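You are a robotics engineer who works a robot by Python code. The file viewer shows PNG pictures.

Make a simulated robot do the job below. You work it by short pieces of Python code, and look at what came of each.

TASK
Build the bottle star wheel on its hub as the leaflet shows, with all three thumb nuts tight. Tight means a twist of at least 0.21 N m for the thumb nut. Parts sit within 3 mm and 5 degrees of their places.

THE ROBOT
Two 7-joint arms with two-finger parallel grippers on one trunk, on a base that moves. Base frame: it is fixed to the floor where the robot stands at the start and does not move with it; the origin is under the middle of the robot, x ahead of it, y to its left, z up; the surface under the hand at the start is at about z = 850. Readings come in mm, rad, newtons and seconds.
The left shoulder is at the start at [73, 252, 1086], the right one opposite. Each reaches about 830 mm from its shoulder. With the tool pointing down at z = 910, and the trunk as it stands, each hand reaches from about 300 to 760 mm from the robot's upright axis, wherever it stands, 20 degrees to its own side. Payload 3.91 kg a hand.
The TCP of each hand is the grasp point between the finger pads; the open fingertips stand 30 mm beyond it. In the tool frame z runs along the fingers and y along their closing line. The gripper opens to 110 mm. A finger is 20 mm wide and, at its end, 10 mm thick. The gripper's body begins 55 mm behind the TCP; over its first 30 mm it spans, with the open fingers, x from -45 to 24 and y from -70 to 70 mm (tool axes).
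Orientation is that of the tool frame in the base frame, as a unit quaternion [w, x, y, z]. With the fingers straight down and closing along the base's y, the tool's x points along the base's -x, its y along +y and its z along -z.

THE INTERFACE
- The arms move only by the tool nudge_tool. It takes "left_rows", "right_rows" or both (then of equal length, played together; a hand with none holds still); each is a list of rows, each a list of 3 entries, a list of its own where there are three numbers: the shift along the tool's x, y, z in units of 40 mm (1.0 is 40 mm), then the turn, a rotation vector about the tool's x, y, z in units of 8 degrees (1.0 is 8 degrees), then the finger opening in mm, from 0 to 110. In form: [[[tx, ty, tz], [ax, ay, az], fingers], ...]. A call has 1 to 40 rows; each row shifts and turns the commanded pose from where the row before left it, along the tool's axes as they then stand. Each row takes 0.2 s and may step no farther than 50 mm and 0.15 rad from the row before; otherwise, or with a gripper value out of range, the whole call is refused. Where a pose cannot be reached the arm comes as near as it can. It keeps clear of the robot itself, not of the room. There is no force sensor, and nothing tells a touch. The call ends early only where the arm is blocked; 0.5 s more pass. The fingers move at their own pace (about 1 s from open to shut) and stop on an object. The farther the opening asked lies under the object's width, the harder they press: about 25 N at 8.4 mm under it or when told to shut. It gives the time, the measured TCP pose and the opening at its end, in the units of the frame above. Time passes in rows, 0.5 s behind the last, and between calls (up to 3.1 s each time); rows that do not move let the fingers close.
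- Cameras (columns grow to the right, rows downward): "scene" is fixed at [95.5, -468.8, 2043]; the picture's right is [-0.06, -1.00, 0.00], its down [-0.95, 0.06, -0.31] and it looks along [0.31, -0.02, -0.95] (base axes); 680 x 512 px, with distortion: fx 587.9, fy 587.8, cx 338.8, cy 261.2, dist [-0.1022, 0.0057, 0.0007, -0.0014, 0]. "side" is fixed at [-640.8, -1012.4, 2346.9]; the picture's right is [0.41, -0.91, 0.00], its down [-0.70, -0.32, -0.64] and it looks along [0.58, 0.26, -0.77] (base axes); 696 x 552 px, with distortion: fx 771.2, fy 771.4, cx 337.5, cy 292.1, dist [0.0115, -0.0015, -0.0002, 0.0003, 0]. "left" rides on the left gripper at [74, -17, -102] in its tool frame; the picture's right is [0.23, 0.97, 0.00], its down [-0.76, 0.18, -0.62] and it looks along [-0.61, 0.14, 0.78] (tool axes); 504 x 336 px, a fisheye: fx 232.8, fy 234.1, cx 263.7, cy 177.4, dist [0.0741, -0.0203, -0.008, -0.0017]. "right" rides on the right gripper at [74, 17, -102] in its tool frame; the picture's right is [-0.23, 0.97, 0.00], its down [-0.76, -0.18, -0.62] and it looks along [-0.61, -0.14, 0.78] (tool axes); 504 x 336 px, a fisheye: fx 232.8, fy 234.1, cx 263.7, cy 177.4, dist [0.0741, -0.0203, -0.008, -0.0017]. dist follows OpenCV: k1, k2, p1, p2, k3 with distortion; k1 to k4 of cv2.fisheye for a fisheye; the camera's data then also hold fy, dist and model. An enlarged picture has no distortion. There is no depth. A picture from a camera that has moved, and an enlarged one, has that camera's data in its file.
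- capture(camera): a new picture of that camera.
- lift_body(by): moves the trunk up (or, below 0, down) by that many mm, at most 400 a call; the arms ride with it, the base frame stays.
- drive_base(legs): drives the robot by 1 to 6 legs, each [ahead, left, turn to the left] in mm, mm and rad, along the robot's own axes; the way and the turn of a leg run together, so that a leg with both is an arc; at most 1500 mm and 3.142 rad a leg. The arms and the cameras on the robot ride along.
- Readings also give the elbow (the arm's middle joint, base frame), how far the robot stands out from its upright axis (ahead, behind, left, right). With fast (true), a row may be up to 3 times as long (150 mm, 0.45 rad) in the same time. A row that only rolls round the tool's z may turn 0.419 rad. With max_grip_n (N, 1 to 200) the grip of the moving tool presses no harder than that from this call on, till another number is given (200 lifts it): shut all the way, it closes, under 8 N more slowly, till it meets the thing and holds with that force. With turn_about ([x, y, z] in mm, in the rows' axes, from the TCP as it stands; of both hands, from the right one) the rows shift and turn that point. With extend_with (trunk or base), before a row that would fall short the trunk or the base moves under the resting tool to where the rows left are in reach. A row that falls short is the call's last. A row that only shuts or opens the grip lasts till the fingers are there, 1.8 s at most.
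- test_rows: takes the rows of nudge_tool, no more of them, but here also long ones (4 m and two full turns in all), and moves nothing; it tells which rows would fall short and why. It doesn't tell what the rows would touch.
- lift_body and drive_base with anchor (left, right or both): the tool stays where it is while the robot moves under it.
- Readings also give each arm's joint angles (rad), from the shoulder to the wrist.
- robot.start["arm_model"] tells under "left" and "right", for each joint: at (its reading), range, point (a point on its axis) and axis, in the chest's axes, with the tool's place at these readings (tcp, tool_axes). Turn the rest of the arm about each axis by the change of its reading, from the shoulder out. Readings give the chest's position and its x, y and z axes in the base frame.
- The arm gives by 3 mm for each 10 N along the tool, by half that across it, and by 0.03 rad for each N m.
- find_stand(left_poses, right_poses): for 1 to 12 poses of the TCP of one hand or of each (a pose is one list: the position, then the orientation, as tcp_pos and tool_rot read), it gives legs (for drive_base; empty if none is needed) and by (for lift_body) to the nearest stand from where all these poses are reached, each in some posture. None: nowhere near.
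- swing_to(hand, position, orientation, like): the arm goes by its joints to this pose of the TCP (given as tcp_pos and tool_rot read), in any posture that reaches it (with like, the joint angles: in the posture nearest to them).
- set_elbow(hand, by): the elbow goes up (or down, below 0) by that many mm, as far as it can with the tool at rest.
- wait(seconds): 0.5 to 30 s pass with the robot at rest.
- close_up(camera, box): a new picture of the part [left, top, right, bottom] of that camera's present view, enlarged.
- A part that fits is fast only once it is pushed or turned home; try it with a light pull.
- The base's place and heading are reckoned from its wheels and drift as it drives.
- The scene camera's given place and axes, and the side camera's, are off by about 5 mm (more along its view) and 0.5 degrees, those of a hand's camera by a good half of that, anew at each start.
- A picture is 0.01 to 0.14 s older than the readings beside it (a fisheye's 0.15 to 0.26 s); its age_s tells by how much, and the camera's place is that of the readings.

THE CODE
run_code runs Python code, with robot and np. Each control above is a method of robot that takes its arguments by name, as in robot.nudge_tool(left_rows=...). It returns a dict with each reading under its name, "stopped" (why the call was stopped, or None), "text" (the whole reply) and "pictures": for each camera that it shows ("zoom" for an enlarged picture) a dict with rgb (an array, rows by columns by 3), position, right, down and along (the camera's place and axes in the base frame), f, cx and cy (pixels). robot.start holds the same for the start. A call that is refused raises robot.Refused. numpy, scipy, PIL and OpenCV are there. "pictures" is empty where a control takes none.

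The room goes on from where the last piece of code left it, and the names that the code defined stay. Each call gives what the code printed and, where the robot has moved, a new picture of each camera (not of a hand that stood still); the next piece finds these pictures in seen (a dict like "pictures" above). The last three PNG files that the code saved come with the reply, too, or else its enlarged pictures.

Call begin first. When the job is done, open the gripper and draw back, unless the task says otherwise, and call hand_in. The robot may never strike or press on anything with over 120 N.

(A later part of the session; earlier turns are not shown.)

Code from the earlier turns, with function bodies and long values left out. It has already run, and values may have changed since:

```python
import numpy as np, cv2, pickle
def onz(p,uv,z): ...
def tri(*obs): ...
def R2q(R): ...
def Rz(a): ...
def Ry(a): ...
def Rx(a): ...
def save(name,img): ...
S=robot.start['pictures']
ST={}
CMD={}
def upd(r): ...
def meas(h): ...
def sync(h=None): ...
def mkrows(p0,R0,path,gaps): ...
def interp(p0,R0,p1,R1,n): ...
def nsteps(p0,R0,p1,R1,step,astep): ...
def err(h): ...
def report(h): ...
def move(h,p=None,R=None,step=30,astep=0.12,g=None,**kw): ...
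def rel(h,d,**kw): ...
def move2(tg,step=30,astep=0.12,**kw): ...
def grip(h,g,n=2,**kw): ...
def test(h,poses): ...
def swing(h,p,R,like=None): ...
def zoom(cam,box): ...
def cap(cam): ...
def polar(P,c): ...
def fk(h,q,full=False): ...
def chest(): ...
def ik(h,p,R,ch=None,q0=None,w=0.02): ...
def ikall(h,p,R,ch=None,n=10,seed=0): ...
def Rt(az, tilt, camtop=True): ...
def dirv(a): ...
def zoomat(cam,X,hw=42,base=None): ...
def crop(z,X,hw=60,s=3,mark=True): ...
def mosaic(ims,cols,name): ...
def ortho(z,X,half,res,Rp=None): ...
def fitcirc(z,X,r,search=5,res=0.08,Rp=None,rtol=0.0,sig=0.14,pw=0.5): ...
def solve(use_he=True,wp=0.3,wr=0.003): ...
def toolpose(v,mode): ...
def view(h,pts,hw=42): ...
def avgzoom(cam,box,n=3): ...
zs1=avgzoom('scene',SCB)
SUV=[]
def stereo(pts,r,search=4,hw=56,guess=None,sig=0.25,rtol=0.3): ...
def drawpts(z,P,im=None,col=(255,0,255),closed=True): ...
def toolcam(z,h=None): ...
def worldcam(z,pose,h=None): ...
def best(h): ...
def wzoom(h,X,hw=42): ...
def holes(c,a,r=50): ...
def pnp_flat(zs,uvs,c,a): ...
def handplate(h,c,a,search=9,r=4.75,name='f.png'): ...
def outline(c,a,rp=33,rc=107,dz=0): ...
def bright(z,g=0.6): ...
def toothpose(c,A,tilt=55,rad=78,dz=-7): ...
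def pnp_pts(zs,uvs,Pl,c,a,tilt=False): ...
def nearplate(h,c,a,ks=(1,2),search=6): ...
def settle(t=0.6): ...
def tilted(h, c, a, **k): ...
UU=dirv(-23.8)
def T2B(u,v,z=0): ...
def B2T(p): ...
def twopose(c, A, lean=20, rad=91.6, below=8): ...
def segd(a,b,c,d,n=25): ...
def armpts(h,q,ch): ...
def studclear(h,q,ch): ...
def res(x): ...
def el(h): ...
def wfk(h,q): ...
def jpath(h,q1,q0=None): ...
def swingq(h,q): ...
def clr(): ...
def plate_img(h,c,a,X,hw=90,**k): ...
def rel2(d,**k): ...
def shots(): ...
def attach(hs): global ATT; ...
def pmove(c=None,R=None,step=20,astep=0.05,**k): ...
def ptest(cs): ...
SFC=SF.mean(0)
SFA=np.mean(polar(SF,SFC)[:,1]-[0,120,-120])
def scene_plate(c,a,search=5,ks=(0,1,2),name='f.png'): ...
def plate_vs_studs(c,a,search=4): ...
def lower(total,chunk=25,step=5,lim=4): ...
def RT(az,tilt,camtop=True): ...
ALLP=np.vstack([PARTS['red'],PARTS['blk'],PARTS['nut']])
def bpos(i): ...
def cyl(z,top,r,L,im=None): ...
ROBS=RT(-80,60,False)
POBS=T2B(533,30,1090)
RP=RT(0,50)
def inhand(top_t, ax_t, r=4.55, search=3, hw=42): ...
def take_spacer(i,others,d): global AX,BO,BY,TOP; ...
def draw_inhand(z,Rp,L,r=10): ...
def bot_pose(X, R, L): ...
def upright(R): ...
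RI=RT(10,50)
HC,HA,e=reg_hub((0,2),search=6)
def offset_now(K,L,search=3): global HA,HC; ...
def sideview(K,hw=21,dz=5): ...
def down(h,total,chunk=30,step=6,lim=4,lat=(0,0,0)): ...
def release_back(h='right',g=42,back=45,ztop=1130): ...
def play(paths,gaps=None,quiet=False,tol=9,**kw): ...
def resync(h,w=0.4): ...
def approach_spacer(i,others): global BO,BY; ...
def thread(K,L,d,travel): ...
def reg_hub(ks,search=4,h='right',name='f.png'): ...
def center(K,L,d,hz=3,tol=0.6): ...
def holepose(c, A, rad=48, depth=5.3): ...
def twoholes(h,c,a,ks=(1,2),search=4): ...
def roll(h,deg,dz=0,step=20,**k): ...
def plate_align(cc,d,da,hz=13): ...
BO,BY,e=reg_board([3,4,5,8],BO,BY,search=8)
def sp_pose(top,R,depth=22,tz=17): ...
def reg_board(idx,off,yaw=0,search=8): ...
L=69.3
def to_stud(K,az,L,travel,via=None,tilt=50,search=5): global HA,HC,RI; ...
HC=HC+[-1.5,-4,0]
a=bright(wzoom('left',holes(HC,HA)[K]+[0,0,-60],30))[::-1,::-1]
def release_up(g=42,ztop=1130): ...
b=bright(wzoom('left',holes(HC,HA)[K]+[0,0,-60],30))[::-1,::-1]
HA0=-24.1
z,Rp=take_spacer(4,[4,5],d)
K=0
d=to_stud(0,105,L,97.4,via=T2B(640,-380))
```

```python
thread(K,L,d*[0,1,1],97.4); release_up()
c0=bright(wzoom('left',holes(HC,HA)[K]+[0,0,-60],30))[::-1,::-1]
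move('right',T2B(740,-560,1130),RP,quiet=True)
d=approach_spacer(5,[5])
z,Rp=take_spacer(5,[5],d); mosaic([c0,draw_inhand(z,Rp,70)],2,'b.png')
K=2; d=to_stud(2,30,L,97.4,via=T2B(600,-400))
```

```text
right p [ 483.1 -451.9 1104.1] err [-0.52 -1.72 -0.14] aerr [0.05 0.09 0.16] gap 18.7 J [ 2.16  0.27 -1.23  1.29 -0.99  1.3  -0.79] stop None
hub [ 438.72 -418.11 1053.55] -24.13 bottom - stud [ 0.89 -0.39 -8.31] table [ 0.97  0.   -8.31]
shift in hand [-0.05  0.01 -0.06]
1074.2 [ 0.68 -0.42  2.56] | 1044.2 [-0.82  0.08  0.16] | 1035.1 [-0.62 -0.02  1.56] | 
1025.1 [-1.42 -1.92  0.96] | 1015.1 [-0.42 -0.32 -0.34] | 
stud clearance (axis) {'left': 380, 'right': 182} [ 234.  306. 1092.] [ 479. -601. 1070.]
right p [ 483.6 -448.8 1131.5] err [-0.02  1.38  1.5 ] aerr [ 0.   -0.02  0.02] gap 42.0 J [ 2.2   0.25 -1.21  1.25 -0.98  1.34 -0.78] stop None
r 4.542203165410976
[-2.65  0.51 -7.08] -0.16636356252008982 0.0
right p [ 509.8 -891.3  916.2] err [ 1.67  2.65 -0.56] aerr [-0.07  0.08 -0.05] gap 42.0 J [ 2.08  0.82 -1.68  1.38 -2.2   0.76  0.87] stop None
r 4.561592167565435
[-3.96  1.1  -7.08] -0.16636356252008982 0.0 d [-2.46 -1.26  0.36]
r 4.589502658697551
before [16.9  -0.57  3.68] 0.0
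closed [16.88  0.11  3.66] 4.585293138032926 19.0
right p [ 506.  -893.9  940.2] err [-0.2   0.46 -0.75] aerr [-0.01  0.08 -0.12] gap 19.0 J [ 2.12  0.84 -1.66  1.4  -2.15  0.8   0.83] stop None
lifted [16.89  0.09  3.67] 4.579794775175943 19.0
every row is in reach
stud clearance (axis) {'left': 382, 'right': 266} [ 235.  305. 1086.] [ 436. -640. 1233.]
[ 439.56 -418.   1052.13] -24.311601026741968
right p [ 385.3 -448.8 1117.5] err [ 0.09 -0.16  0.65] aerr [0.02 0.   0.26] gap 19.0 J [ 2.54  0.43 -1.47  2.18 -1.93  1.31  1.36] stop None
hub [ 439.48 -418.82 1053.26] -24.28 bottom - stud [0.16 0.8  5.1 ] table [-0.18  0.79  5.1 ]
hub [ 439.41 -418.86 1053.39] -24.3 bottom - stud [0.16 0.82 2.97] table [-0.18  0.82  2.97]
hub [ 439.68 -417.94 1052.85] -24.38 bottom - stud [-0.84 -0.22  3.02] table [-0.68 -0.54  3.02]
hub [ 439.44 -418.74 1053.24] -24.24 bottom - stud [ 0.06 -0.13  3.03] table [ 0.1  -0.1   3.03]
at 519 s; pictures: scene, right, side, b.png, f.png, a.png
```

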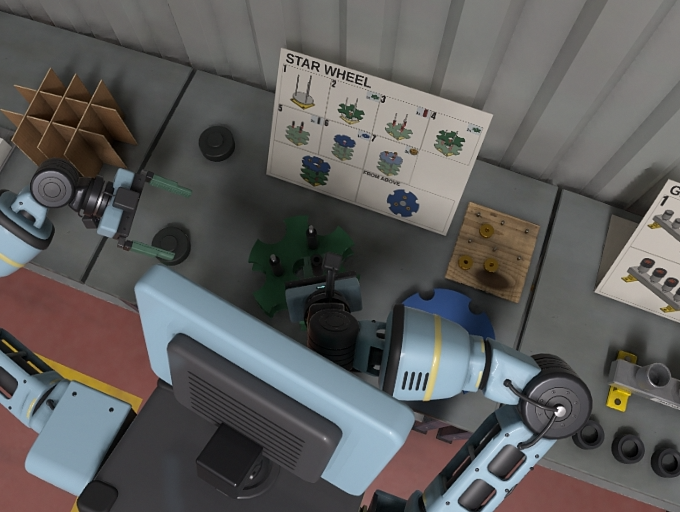

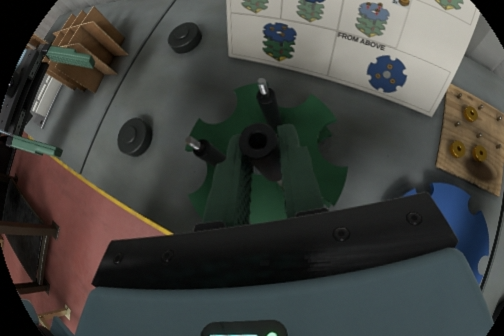

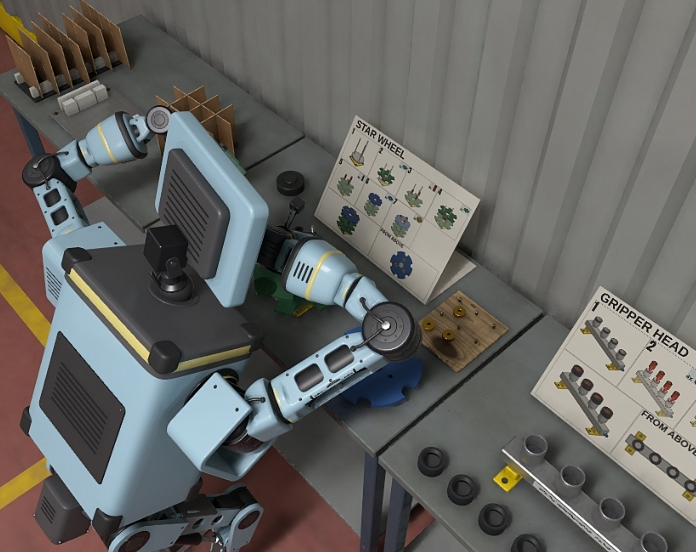

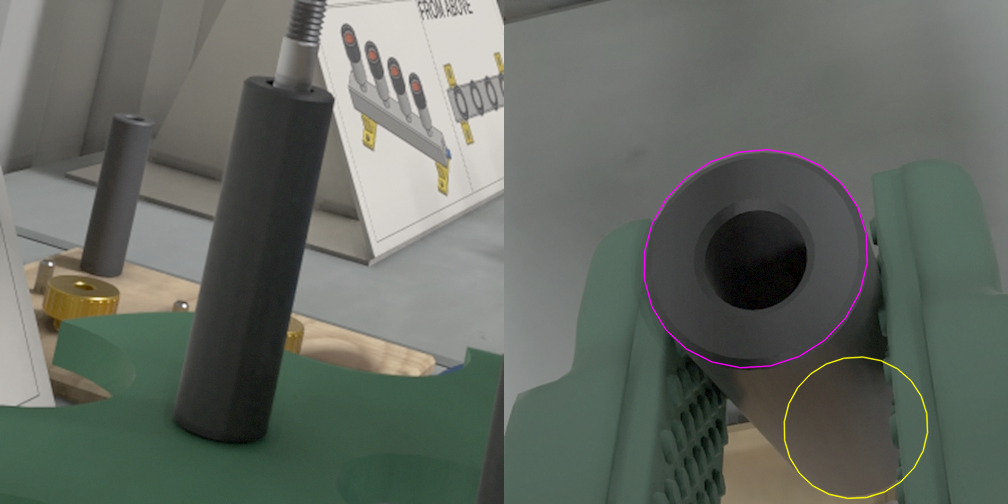

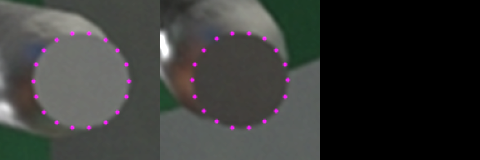

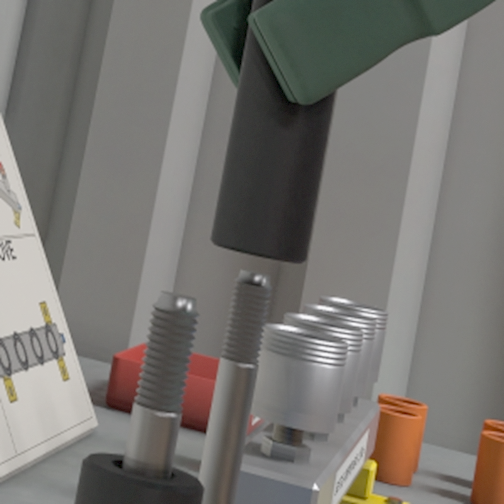

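```python
thread(K,L,d,97.4); release_up()
move('right',T2B(600,-480,1130),RT(20,50),quiet=True); settle()
a=bright(wzoom('left',HC+[0,0,-70],55))[::-1,::-1]
zb=avgzoom('side',[245,220,361,312],1)
mosaic([a,bright(zb,0.7)],2,'a.png')
BL=np.array([292.4,-683.6,888.0])+[-3,2,0]; BLA=10.0
for A in (BLA+60,BLA+180,BLA+300):
    for s in (90,-90):
        R=Rt(A+s,0,False); p=BL+55*dirv(A)+[0,0,25]; p2=HC+55*dirv(A-34.2)+[0,0,50]
        o=ikall('right',p,R,n=4); o2=ikall('right',p2,Rz(-34.2)@R,n=4)
        print(A,s,'cam dir (table)',round((A+s+180+23.8)%360),[x[0] for x in o[:2]],'|',[x[0] for x in o2[:2]])
```

```text
right p [ 384.4 -447.7 1104.8] err [-1.25  2.13  0.07] aerr [0.02 0.   0.26] gap 19.0 J [ 2.52  0.43 -1.49  2.2  -1.96  1.31  1.38] stop None
hub [ 439.74 -418.44 1052.53] -24.29 bottom - stud [-0.38  0.32 -6.38] table [-0.48  0.14 -6.38]
shift in hand [ 0.01 -0.04  0.02]
1074.7 [-1.55  0.73  0.77] | 1044.7 [-0.35  0.83  2.17] | 1033.7 [-1.25  0.03  1.29] | 
1023.7 [0.15 1.63 0.49] | 1013.7 [ 0.15  0.63 -1.41] | 
stud clearance (axis) {'left': 381, 'right': 181} [ 232.  308. 1093.] [ 465. -629. 1172.]
right p [ 382.8 -446.2 1130.4] err [-2.85  3.63  0.4 ] aerr [-0.05  0.1  -0.14] gap 41.7 J [ 2.57  0.42 -1.44  2.16 -1.89  1.34  1.34] stop None
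70.0 90 cam dir (table) 4 [array([ 2.22,  0.78, -1.66,  2.05, -1.5 ,  1.53,  1.19]), array([ 2.19,  0.78, -1.63,  2.05,  1.63, -1.55, -1.94])] | [array([ 2.56, -0.24, -1.61,  0.86, -1.14,  1.75,  1.65]), array([ 2.52, -0.24, -1.52,  0.86,  1.91, -1.79, -1.47])]
70.0 -90 cam dir (table) 184 [array([ 2.22,  0.78, -1.65,  2.05, -1.5 ,  1.53, -1.95]), array([ 2.2 ,  0.78, -1.63,  2.05,  1.63, -1.55,  1.2 ])] | [array([ 2.56, -0.24, -1.6 ,  0.85, -1.15,  1.75, -1.49]), array([ 2.52, -0.24, -1.52,  0.86,  1.92, -1.79,  1.67])]
190.0 90 cam dir (table) 124 [array([ 2.16,  1.09, -1.58,  2.23, -1.53,  1.59, -1.02]), array([ 2.14,  1.09, -1.56,  2.23,  1.61, -1.59,  2.12])] | [array([ 2.59,  0.03, -1.52,  1.44, -1.1 ,  1.69, -0.11]), array([ 2.65,  0.03, -1.6 ,  1.44,  2.11, -1.63,  3.  ])]
190.0 -90 cam dir (table) 304 [array([-0.35,  2.2 ,  0.81,  2.23, -1.36,  1.21,  2.07]), array([ 2.16,  1.09, -1.58,  2.23, -1.53,  1.59,  2.12])] | [array([ 2.54,  0.02, -1.47,  1.44,  2.  , -1.73, -0.09]), array([ 2.71,  0.02, -1.68,  1.44, -0.96,  1.57,  2.96])]
310.0 90 cam dir (table) 244 [array([-0.48,  2.38,  0.87,  1.86, -1.25,  1.2 ,  2.91]), array([ 2.22,  0.89, -1.67,  1.86, -1.51,  1.54,  2.98])] | [array([ 2.54,  0.08, -1.56,  1.25, -1.17,  1.75, -2.47]), array([ 2.52,  0.08, -1.54,  1.25,  1.95, -1.76,  0.68])]
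310.0 -90 cam dir (table) 64 [array([ 2.2 ,  0.9 , -1.64,  1.86, -1.52,  1.56, -0.16]), array([-0.51,  2.36,  0.92,  1.86,  1.86, -1.23,  2.93])] | []
at 533 s; pictures: scene, right, side, f.png, a.png
```

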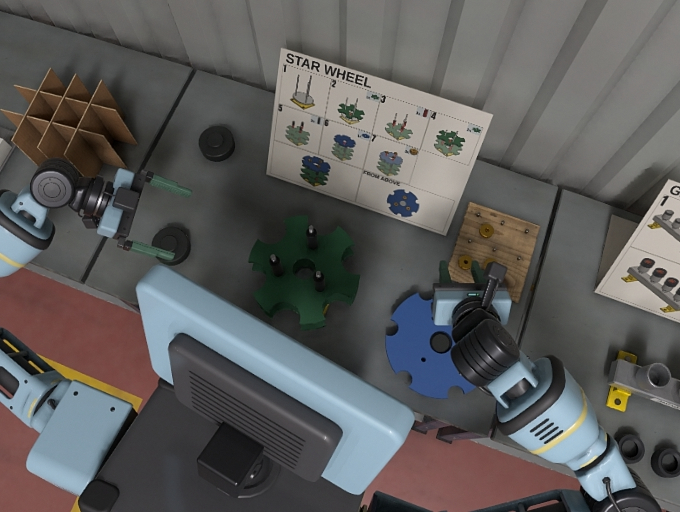

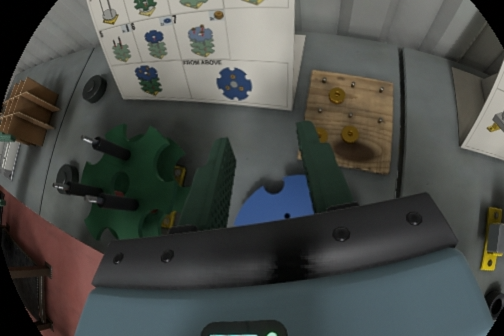

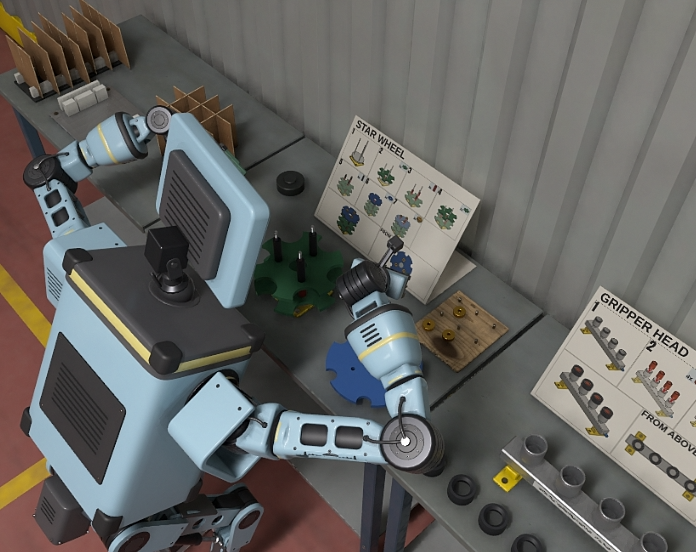

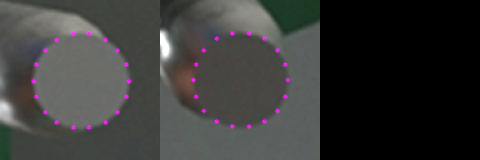

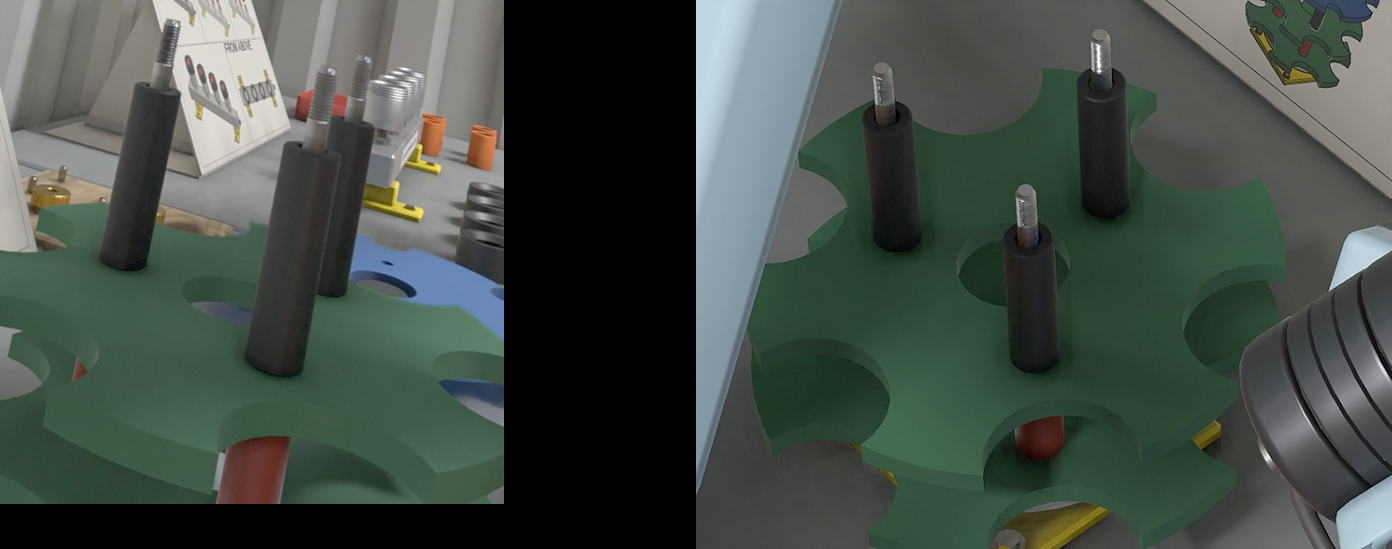

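```python
def bluepose(c,a,depth=4.8):
    A=a+300; R=Rt(A-90,0,False); return np.array(c)+55.8*dirv(A)+[0,0,30-depth],R
p,R=bluepose(BL,BLA); ph,Rh=bluepose(HC+[0,0,35],HA0)
t=test('right',[(p+[0,0,190],R),(p,R),(p*[1,1,0]+[0,0,ph[2]],R),(ph,Rh),(ph-[0,0,55],Rh)])
assert 'every' in t['text']
move('right',p+[0,0,190],R,g=81,quiet=True); settle(); resync('right')
move('right',p+[0,0,55],R); settle(); resync('right'); print(el('right'))
c,a,e=handplate('right',BL,BLA,search=7); print(c,a,e)
```

```text
every row is in reach
right p [ 324.8 -723.3  965.1] err [-0.47  1.05 -3.1 ] aerr [ 0.   -0.   -0.12] gap 80.6 J [ 2.29  0.89 -1.61  1.84 -1.43  1.64 -0.16] stop None
[ 386. -763. 1130.]
[ 288.34 -680.52  888.9 ] 9.768583618985671 0.0587821811910878
at 538 s; pictures: scene, right, side, f.png
```

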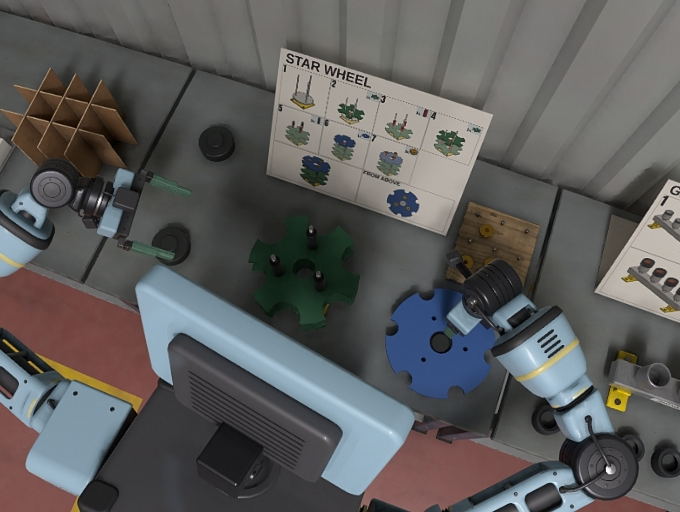

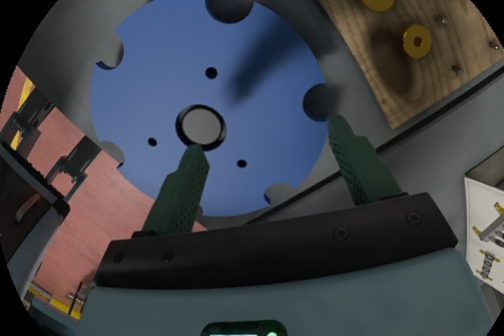

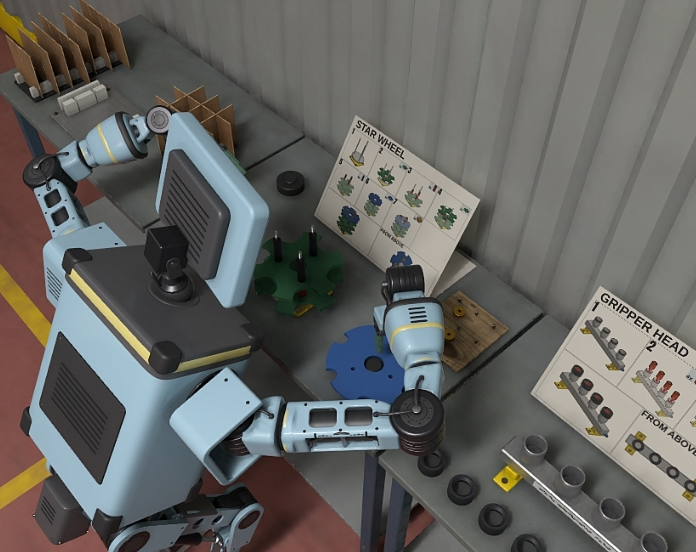

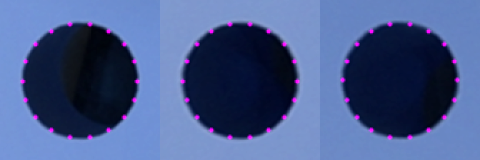

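```python
BL,BLA=c,a
p,R=bluepose(BL,BLA); move('right',p+[0,0,10],R,step=10); settle()
for it in range(3):
    BL,BLA=twoholes('right',BL,BLA,ks=(0,2)); d=bluepose(BL,BLA)[0]-best('right')[0]; print(BL,BLA,d)
    if it<2: rel('right',d,step=2.5); settle()
grip('right',75,quiet=True); grip('right',0,n=3); settle()
BL,BLA=twoholes('right',BL,BLA,ks=(0,2)); print(BL,BLA, bluepose(BL,BLA)[0]-best('right')[0])
PL=[BL-best('right')[0]+CMD['right'][0],Rz(BLA)]; attach(['right'])
a=bright(zoom('right',[150,40,360,250]))
def plate_slip(h='right',ks=(0,2)):
    c,a2=twoholes(h,PL[0]+best(h)[0]-CMD[h][0],np.degrees(np.arctan2(PL[1][1,0],PL[1][0,0])),ks=ks); print('plate vs hand',c-best(h)[0]+CMD[h][0]-PL[0],round(a2,2))
pmove(PL[0]+[0,0,15],step=3); settle(2); plate_slip()
p0,R0=CMD['right']; play({'right':[(p0+[0,0,dz],R0) for dz in (25,0,25,0,25,0)]},quiet=True); settle(3); plate_slip()
mosaic([a,bright(zoom('right',[150,40,360,250]))],2,'a.png')
```

```text
right p [ 325.  -725.2  924.2] err [ 0.96 -1.79  0.1 ] aerr [-0.    0.    0.11] gap 80.6 J [ 2.25  0.9  -1.68  1.86 -1.48  1.55 -0.16] stop None
[ 287.38 -678.91  887.27] 9.660819125046817 [ -1.13   2.94 -12.53]
right p [ 322.7 -720.5  914.3] err [-0.21 -0.03  2.73] aerr [-0.    0.    0.11] gap 80.8 J [ 2.23  0.9  -1.68  1.87 -1.5   1.54 -0.15] stop None
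[ 287.56 -679.38  886.46] 9.677901582174506 [ 0.33 -1.84 -1.22]
right p [ 323.  -720.8  914.1] err [-0.25  1.51  3.75] aerr [ 0.25 -0.03  0.22] gap 81.2 J [ 2.23  0.9  -1.68  1.87 -1.5   1.54 -0.15] stop None
[ 287.71 -680.12  885.91] 9.648246379536266 [ 0.19 -1.43 -1.01]
right p [ 322.  -722.7  913.9] err [-1.25 -0.39  3.55] aerr [ 0.29 -0.14  0.  ] gap 69.2 J [ 2.23  0.9  -1.68  1.87 -1.5   1.54 -0.15] stop None
[ 285.99 -679.07  885.95] 10.105554157181011 [-0.69  0.75 -0.97]
right p [ 322.5 -720.5  926.8] err [-0.75  1.81  1.45] aerr [-0.14 -0.29  0.11] gap 69.2 J [ 2.25  0.9  -1.66  1.87 -1.49  1.56 -0.15] stop None
plate vs hand [ 0.04 -0.13 -0.07] 10.13
plate vs hand [ 0.02 -0.07  0.1 ] 10.11
at 554 s; pictures: scene, right, side, f.png, a.png
```

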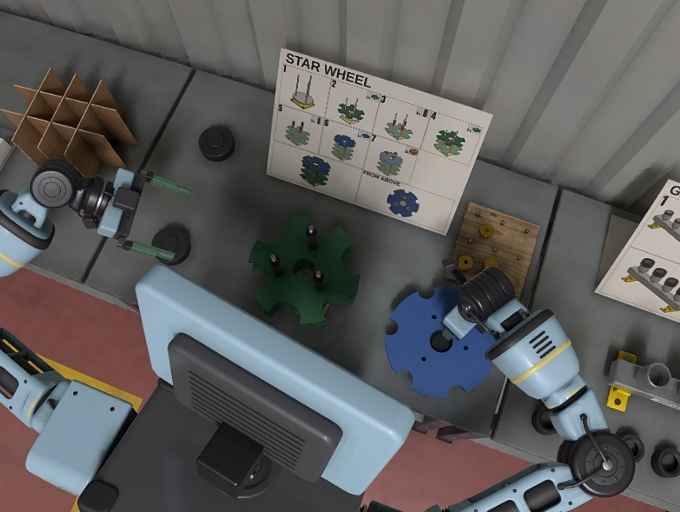

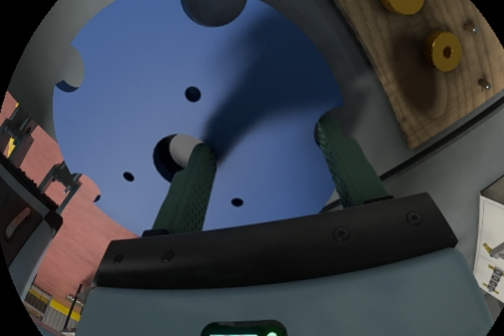

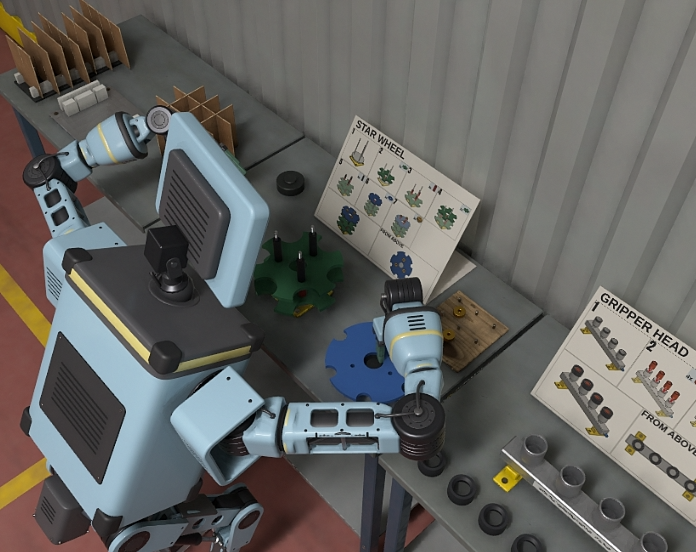

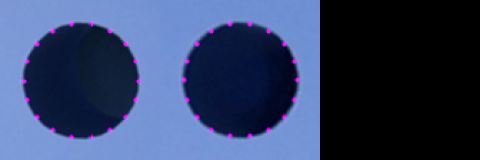

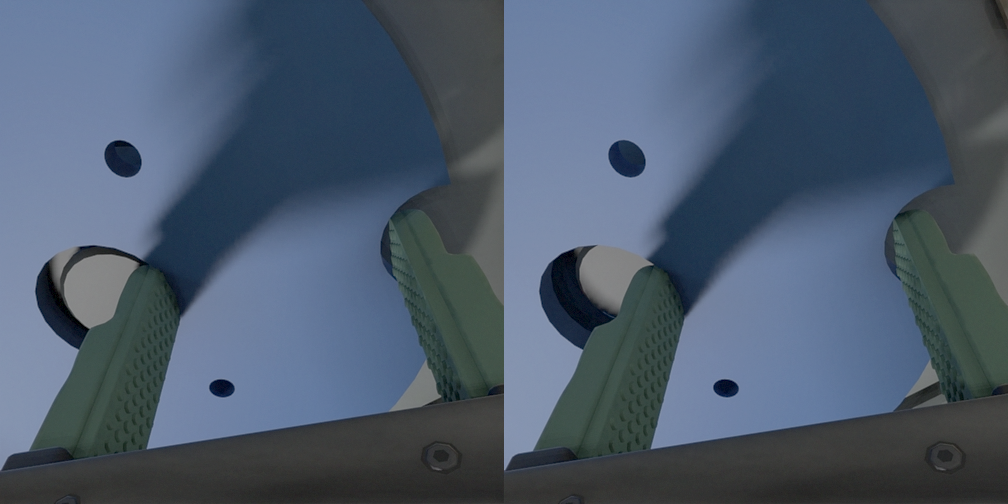

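```python
up=PL[0]*[1,1,0]+[0,0,1086]; ov=np.array([439.4,-418.3,1086])
ptest([(up,PL[1]),(ov,Rz(-24.1)),(ov-[0,0,52],Rz(-24.1))])
pmove(up,step=15,quiet=True); settle(); plate_slip()
pmove(ov,Rz(-24.1),step=12,astep=0.03); clr()
pmove(ov-[0,0,12],step=4); settle(); plate_slip()
za=zoom('scene',[250,205,363,290]); zb=zoom('side',[255,185,371,277])
mosaic([bright(za,0.7),bright(zb,0.7),bright(wzoom('left',HC,42))[::-1,::-1]],2,'a.png')
```

```text
every row is in reach
plate vs hand [ 0.03 -0.08  0.1 ] 10.11
right p [ 446.3 -475.3 1114.7] err [ 1.02 -0.49  2.53] aerr [0.   0.   0.17] gap 69.1 J [ 2.59  0.08 -1.58  1.22 -1.13  1.76  0.66] stop None
stud clearance (axis) {'left': 381, 'right': 247} [ 237.  309. 1083.] [ 458. -521. 1231.]
right p [ 446.2 -474.  1103.7] err [0.92 0.81 3.53] aerr [0.   0.   0.17] gap 69.1 J [ 2.57  0.09 -1.58  1.24 -1.15  1.74  0.67] stop None
plate vs hand [-0.08 -0.11  0.07] -24.06
at 565 s; pictures: scene, right, side, f.png, a.png
```

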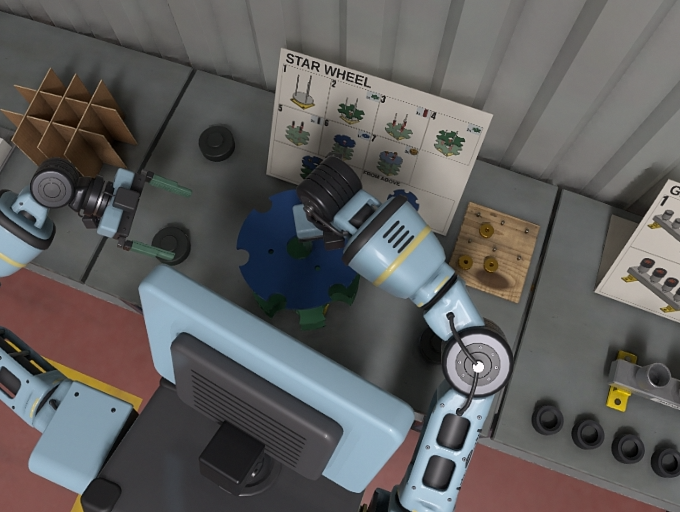

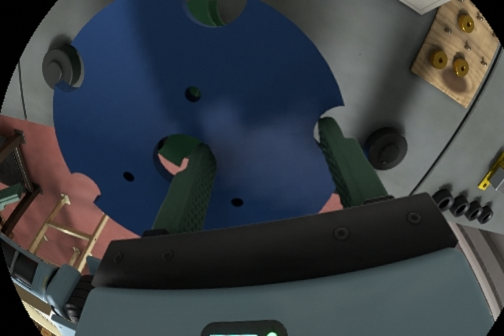

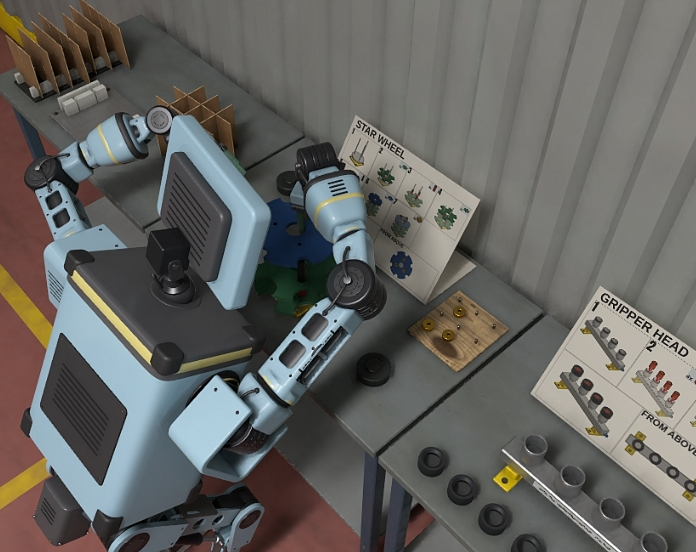

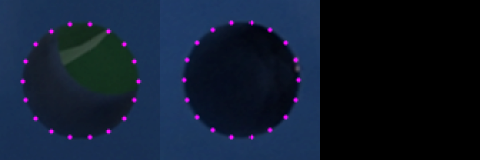

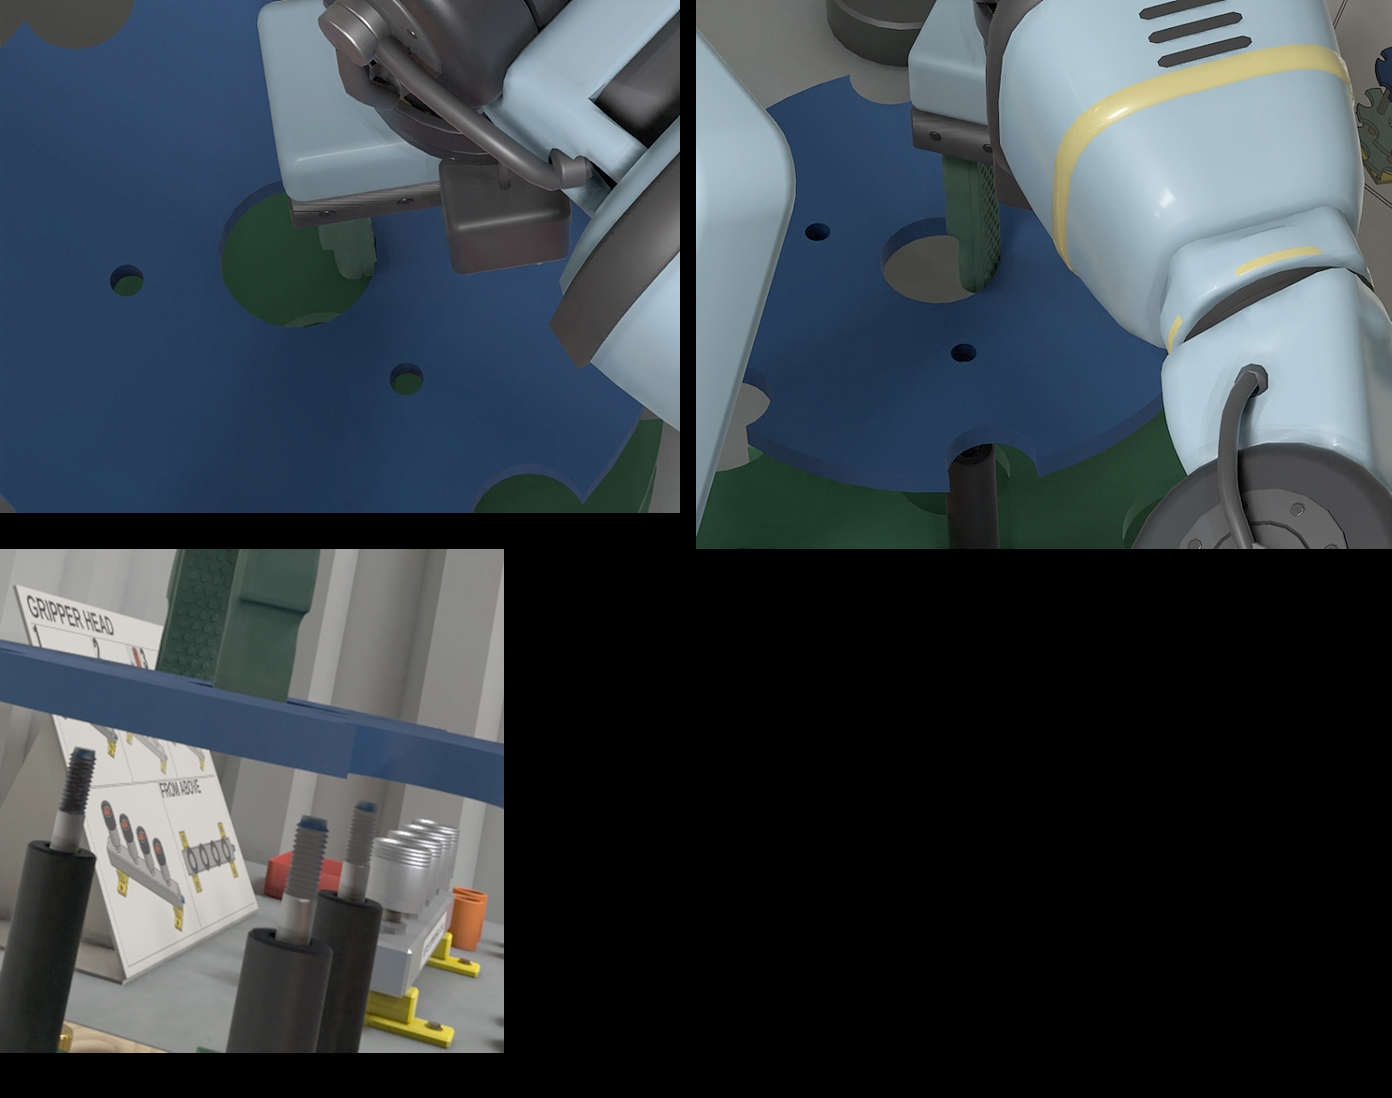

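```python
def plate_vs_studs(c,a,search=4):
    za=avgzoom('scene',[250,205,363,290],2); zb=avgzoom('side',[255,185,371,277],2); P=holes(c,a); out=[]; ims=[]
    for k in (1,2):
        f1=fitcirc(za,P[k],4.75,search=search,res=0.12,sig=0.25,rtol=0.2)
        f2=fitcirc(zb,f1['C'],4.75,search=search+2,res=0.12,sig=0.25,rtol=0.2)
        X,e=tri((za,f1['uv']),(zb,f2['uv'])); assert 0.7<e[0]<1.7,e
        out.append(onz(za,f1['uv'],X[2])); ims+=[f1['vis'],f2['vis']]
    P=np.array(out); Q=np.array([onz(zs1,SUV[k][0],SFC[2]) for k in (1,2)]); d=P-Q
    ang=lambda A:np.degrees(np.arctan2(*(A[0]-A[1])[[1,0]])); da=ang(P)-ang(Q)
    dc=d.mean(0)+np.radians(da)*np.cross([0,0,1.],SFC-Q.mean(0))
    mosaic(ims,4,'f.png'); print('holes',d.ravel(),'centre',dc,'yaw',round(da,2))
    return SFC+dc,dc,da
cc,d,da=plate_vs_studs(np.array([441,-421.5,1081.]),-23.9,search=5)
cc,d,da=plate_align(cc,d,da)
pmove(PL[0]-d*[.5,.5,0]-[0,0,8],step=1.5); settle()
cc,d,da=plate_vs_studs(cc-[0,0,8],SFA,search=3); plate_slip()
save('a.png',bright(wzoom('left',HC,42))[::-1,::-1])
```

```text
holes [ 0.41  0.4  24.18  0.91  0.33 24.64] centre [ 0.72  0.5  24.41] yaw 0.32
holes [ 0.53 -0.37 11.17  0.34 -0.14 11.38] centre [ 0.4  -0.33 11.27] yaw -0.18
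right p [ 443.9 -474.5 1082.1] err [-0.28  0.62  1.34] aerr [ 0.24 -0.22 -0.15] gap 69.1 J [ 2.54  0.11 -1.59  1.3  -1.16  1.7   0.7 ] stop None
holes [-0.28  0.16  4.3  -0.43  0.43  4.43] centre [-0.39  0.23  4.36] yaw -0.16
plate vs hand [ 0.05 -0.01 -0.04] -24.45
at 569 s; pictures: scene, right, side, f.png, a.png
```

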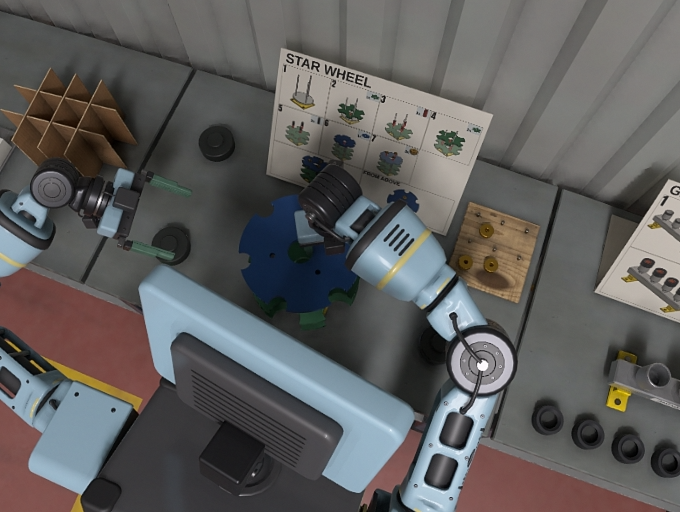

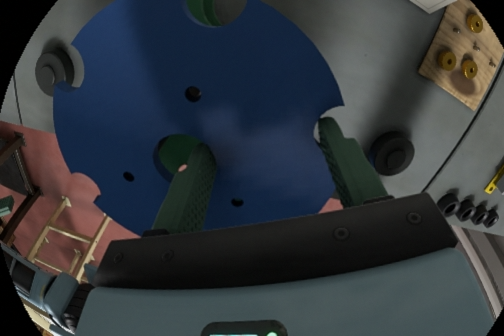

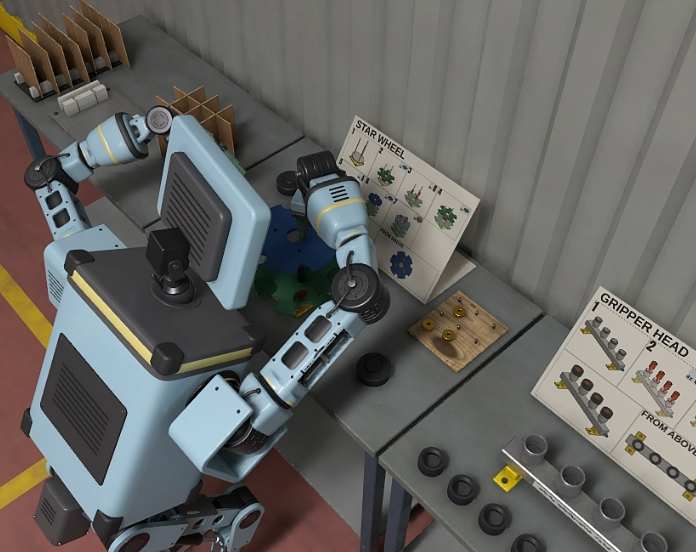

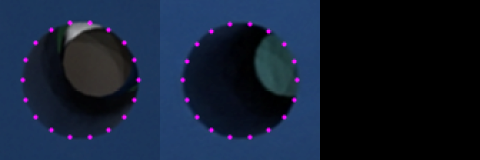

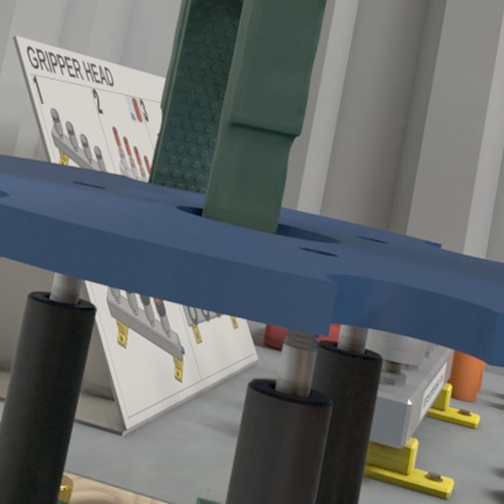

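```python
assert lower(16,chunk=8,step=2.5,lim=5); assert lower(6,chunk=3,step=1.5,lim=5); settle(); plate_slip()
grip('right',79,n=3,quiet=True); rel('right',[0,0,12],step=4,quiet=True); rel('right',[0,0,60],step=15); settle()
a=bright(wzoom('left',HC+[0,0,-20],50))[::-1,::-1]
HC,HA,e=reg_hub((0,1,2),search=3); print(HC,HA,e)
def nutpose(top,az,depth=9): return np.array(top)+[0,0,30-depth],RT(az,0)
for i in (6,7,8):
    print(i,B2T(bpos(i))); p,R=nutpose(bpos(i),0); test('right',[(p+[0,0,150],R),(p,R)])
save('a.png',a)
```

```text
1046.6 {'right': array([-0.28,  0.62,  1.94])} [69.1]
1038.6 {'right': array([1.02, 0.22, 2.74])} [69.1]
1035.6 {'right': array([ 1.62, -0.88,  2.84])} [69.1]
1032.6 {'right': array([0.92, 0.72, 2.64])} [69.1]
plate vs hand [ 0.38 -0.21  0.45] -24.49
right p [ 446.1 -473.4 1133.8] err [1.92 1.72 3.04] aerr [-0.22 -0.13 -0.03] gap 79.0 J [ 2.61  0.06 -1.55  1.17 -1.13  1.8   0.65] stop None
[ 439.49 -419.13 1052.03] -24.231375128946183 0.0646370579998603
6 [ 721.18 -507.44  874.63]
every row is in reach
7 [ 733.61 -559.79  875.27]
every row is in reach
8 [ 805.03 -529.93  875.17]
right hand would fall short: row 1, 2 (row 1: the arm is stretched; short by 38.0 mm and 0.052 rad; the last pose is in reach with the trunk moved by -50.0 mm; with extend_with the robot looks for a place from which the rows are in reach)
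at 578 s; pictures: scene, right, side, f.png, a.png
```

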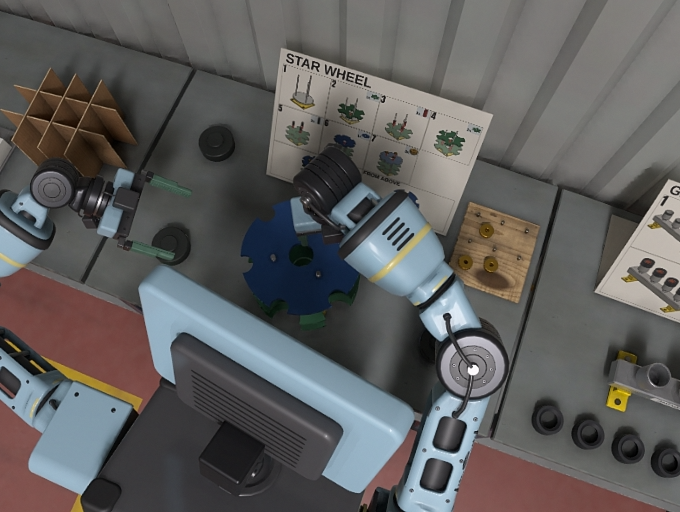

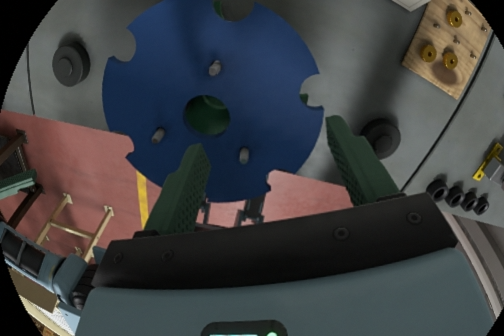

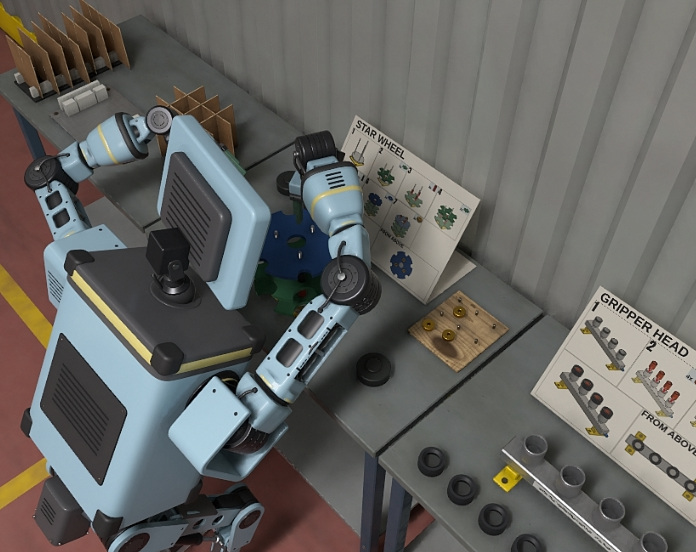

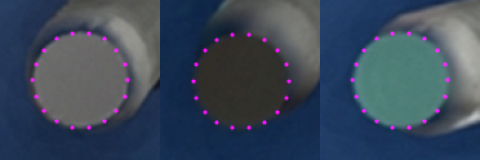

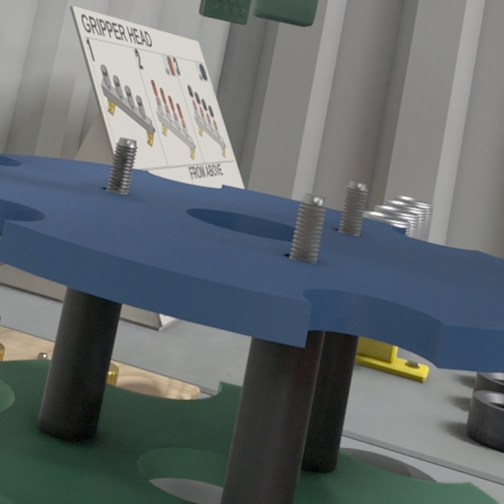

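```python
move('right',T2B(600,-480,1130),RT(0,50),quiet=True)
r=upd(robot.drive_base(legs=[[40,-15,0]])); sync(); print(B2T(np.r_[ST['robot x, y, heading'][:2],0]),ST['robot x, y, heading'],r['stopped'])
move('left',POBS,ROBS,quiet=True)
move('right',T2B(660,-530,1050),RT(0,60),g=100,quiet=True); settle(); resync('right',0.5); resync('left',0.5)
BO,BY,e=reg_board([6,7,8],BO,BY,search=7); print(BO,BY,e)
for i in (6,7,8):
    p,R=nutpose(bpos(i),0); test('right',[(p+[0,0,80],R),(p,R)])
z1=wzoom('right',bpos(8)-[0,0,8],21); z2=zoomat('side',ALLP[7]-[0,0,8],16,S['side']); z3=zoom('scene',[408,160,428,176])
mosaic([bright(z1),bright(z2),bright(z3)],2,'a.png')
```

```text
[ 120.44 -282.74    0.  ] [-3.9, -307.3, -0.424] None
[-3.47  1.52 -6.41] -0.3869946571118115 0.10955855238697154
every row is in reach
every row is in reach
every row is in reach
at 584 s; pictures: scene, right, side, f.png, a.png
```

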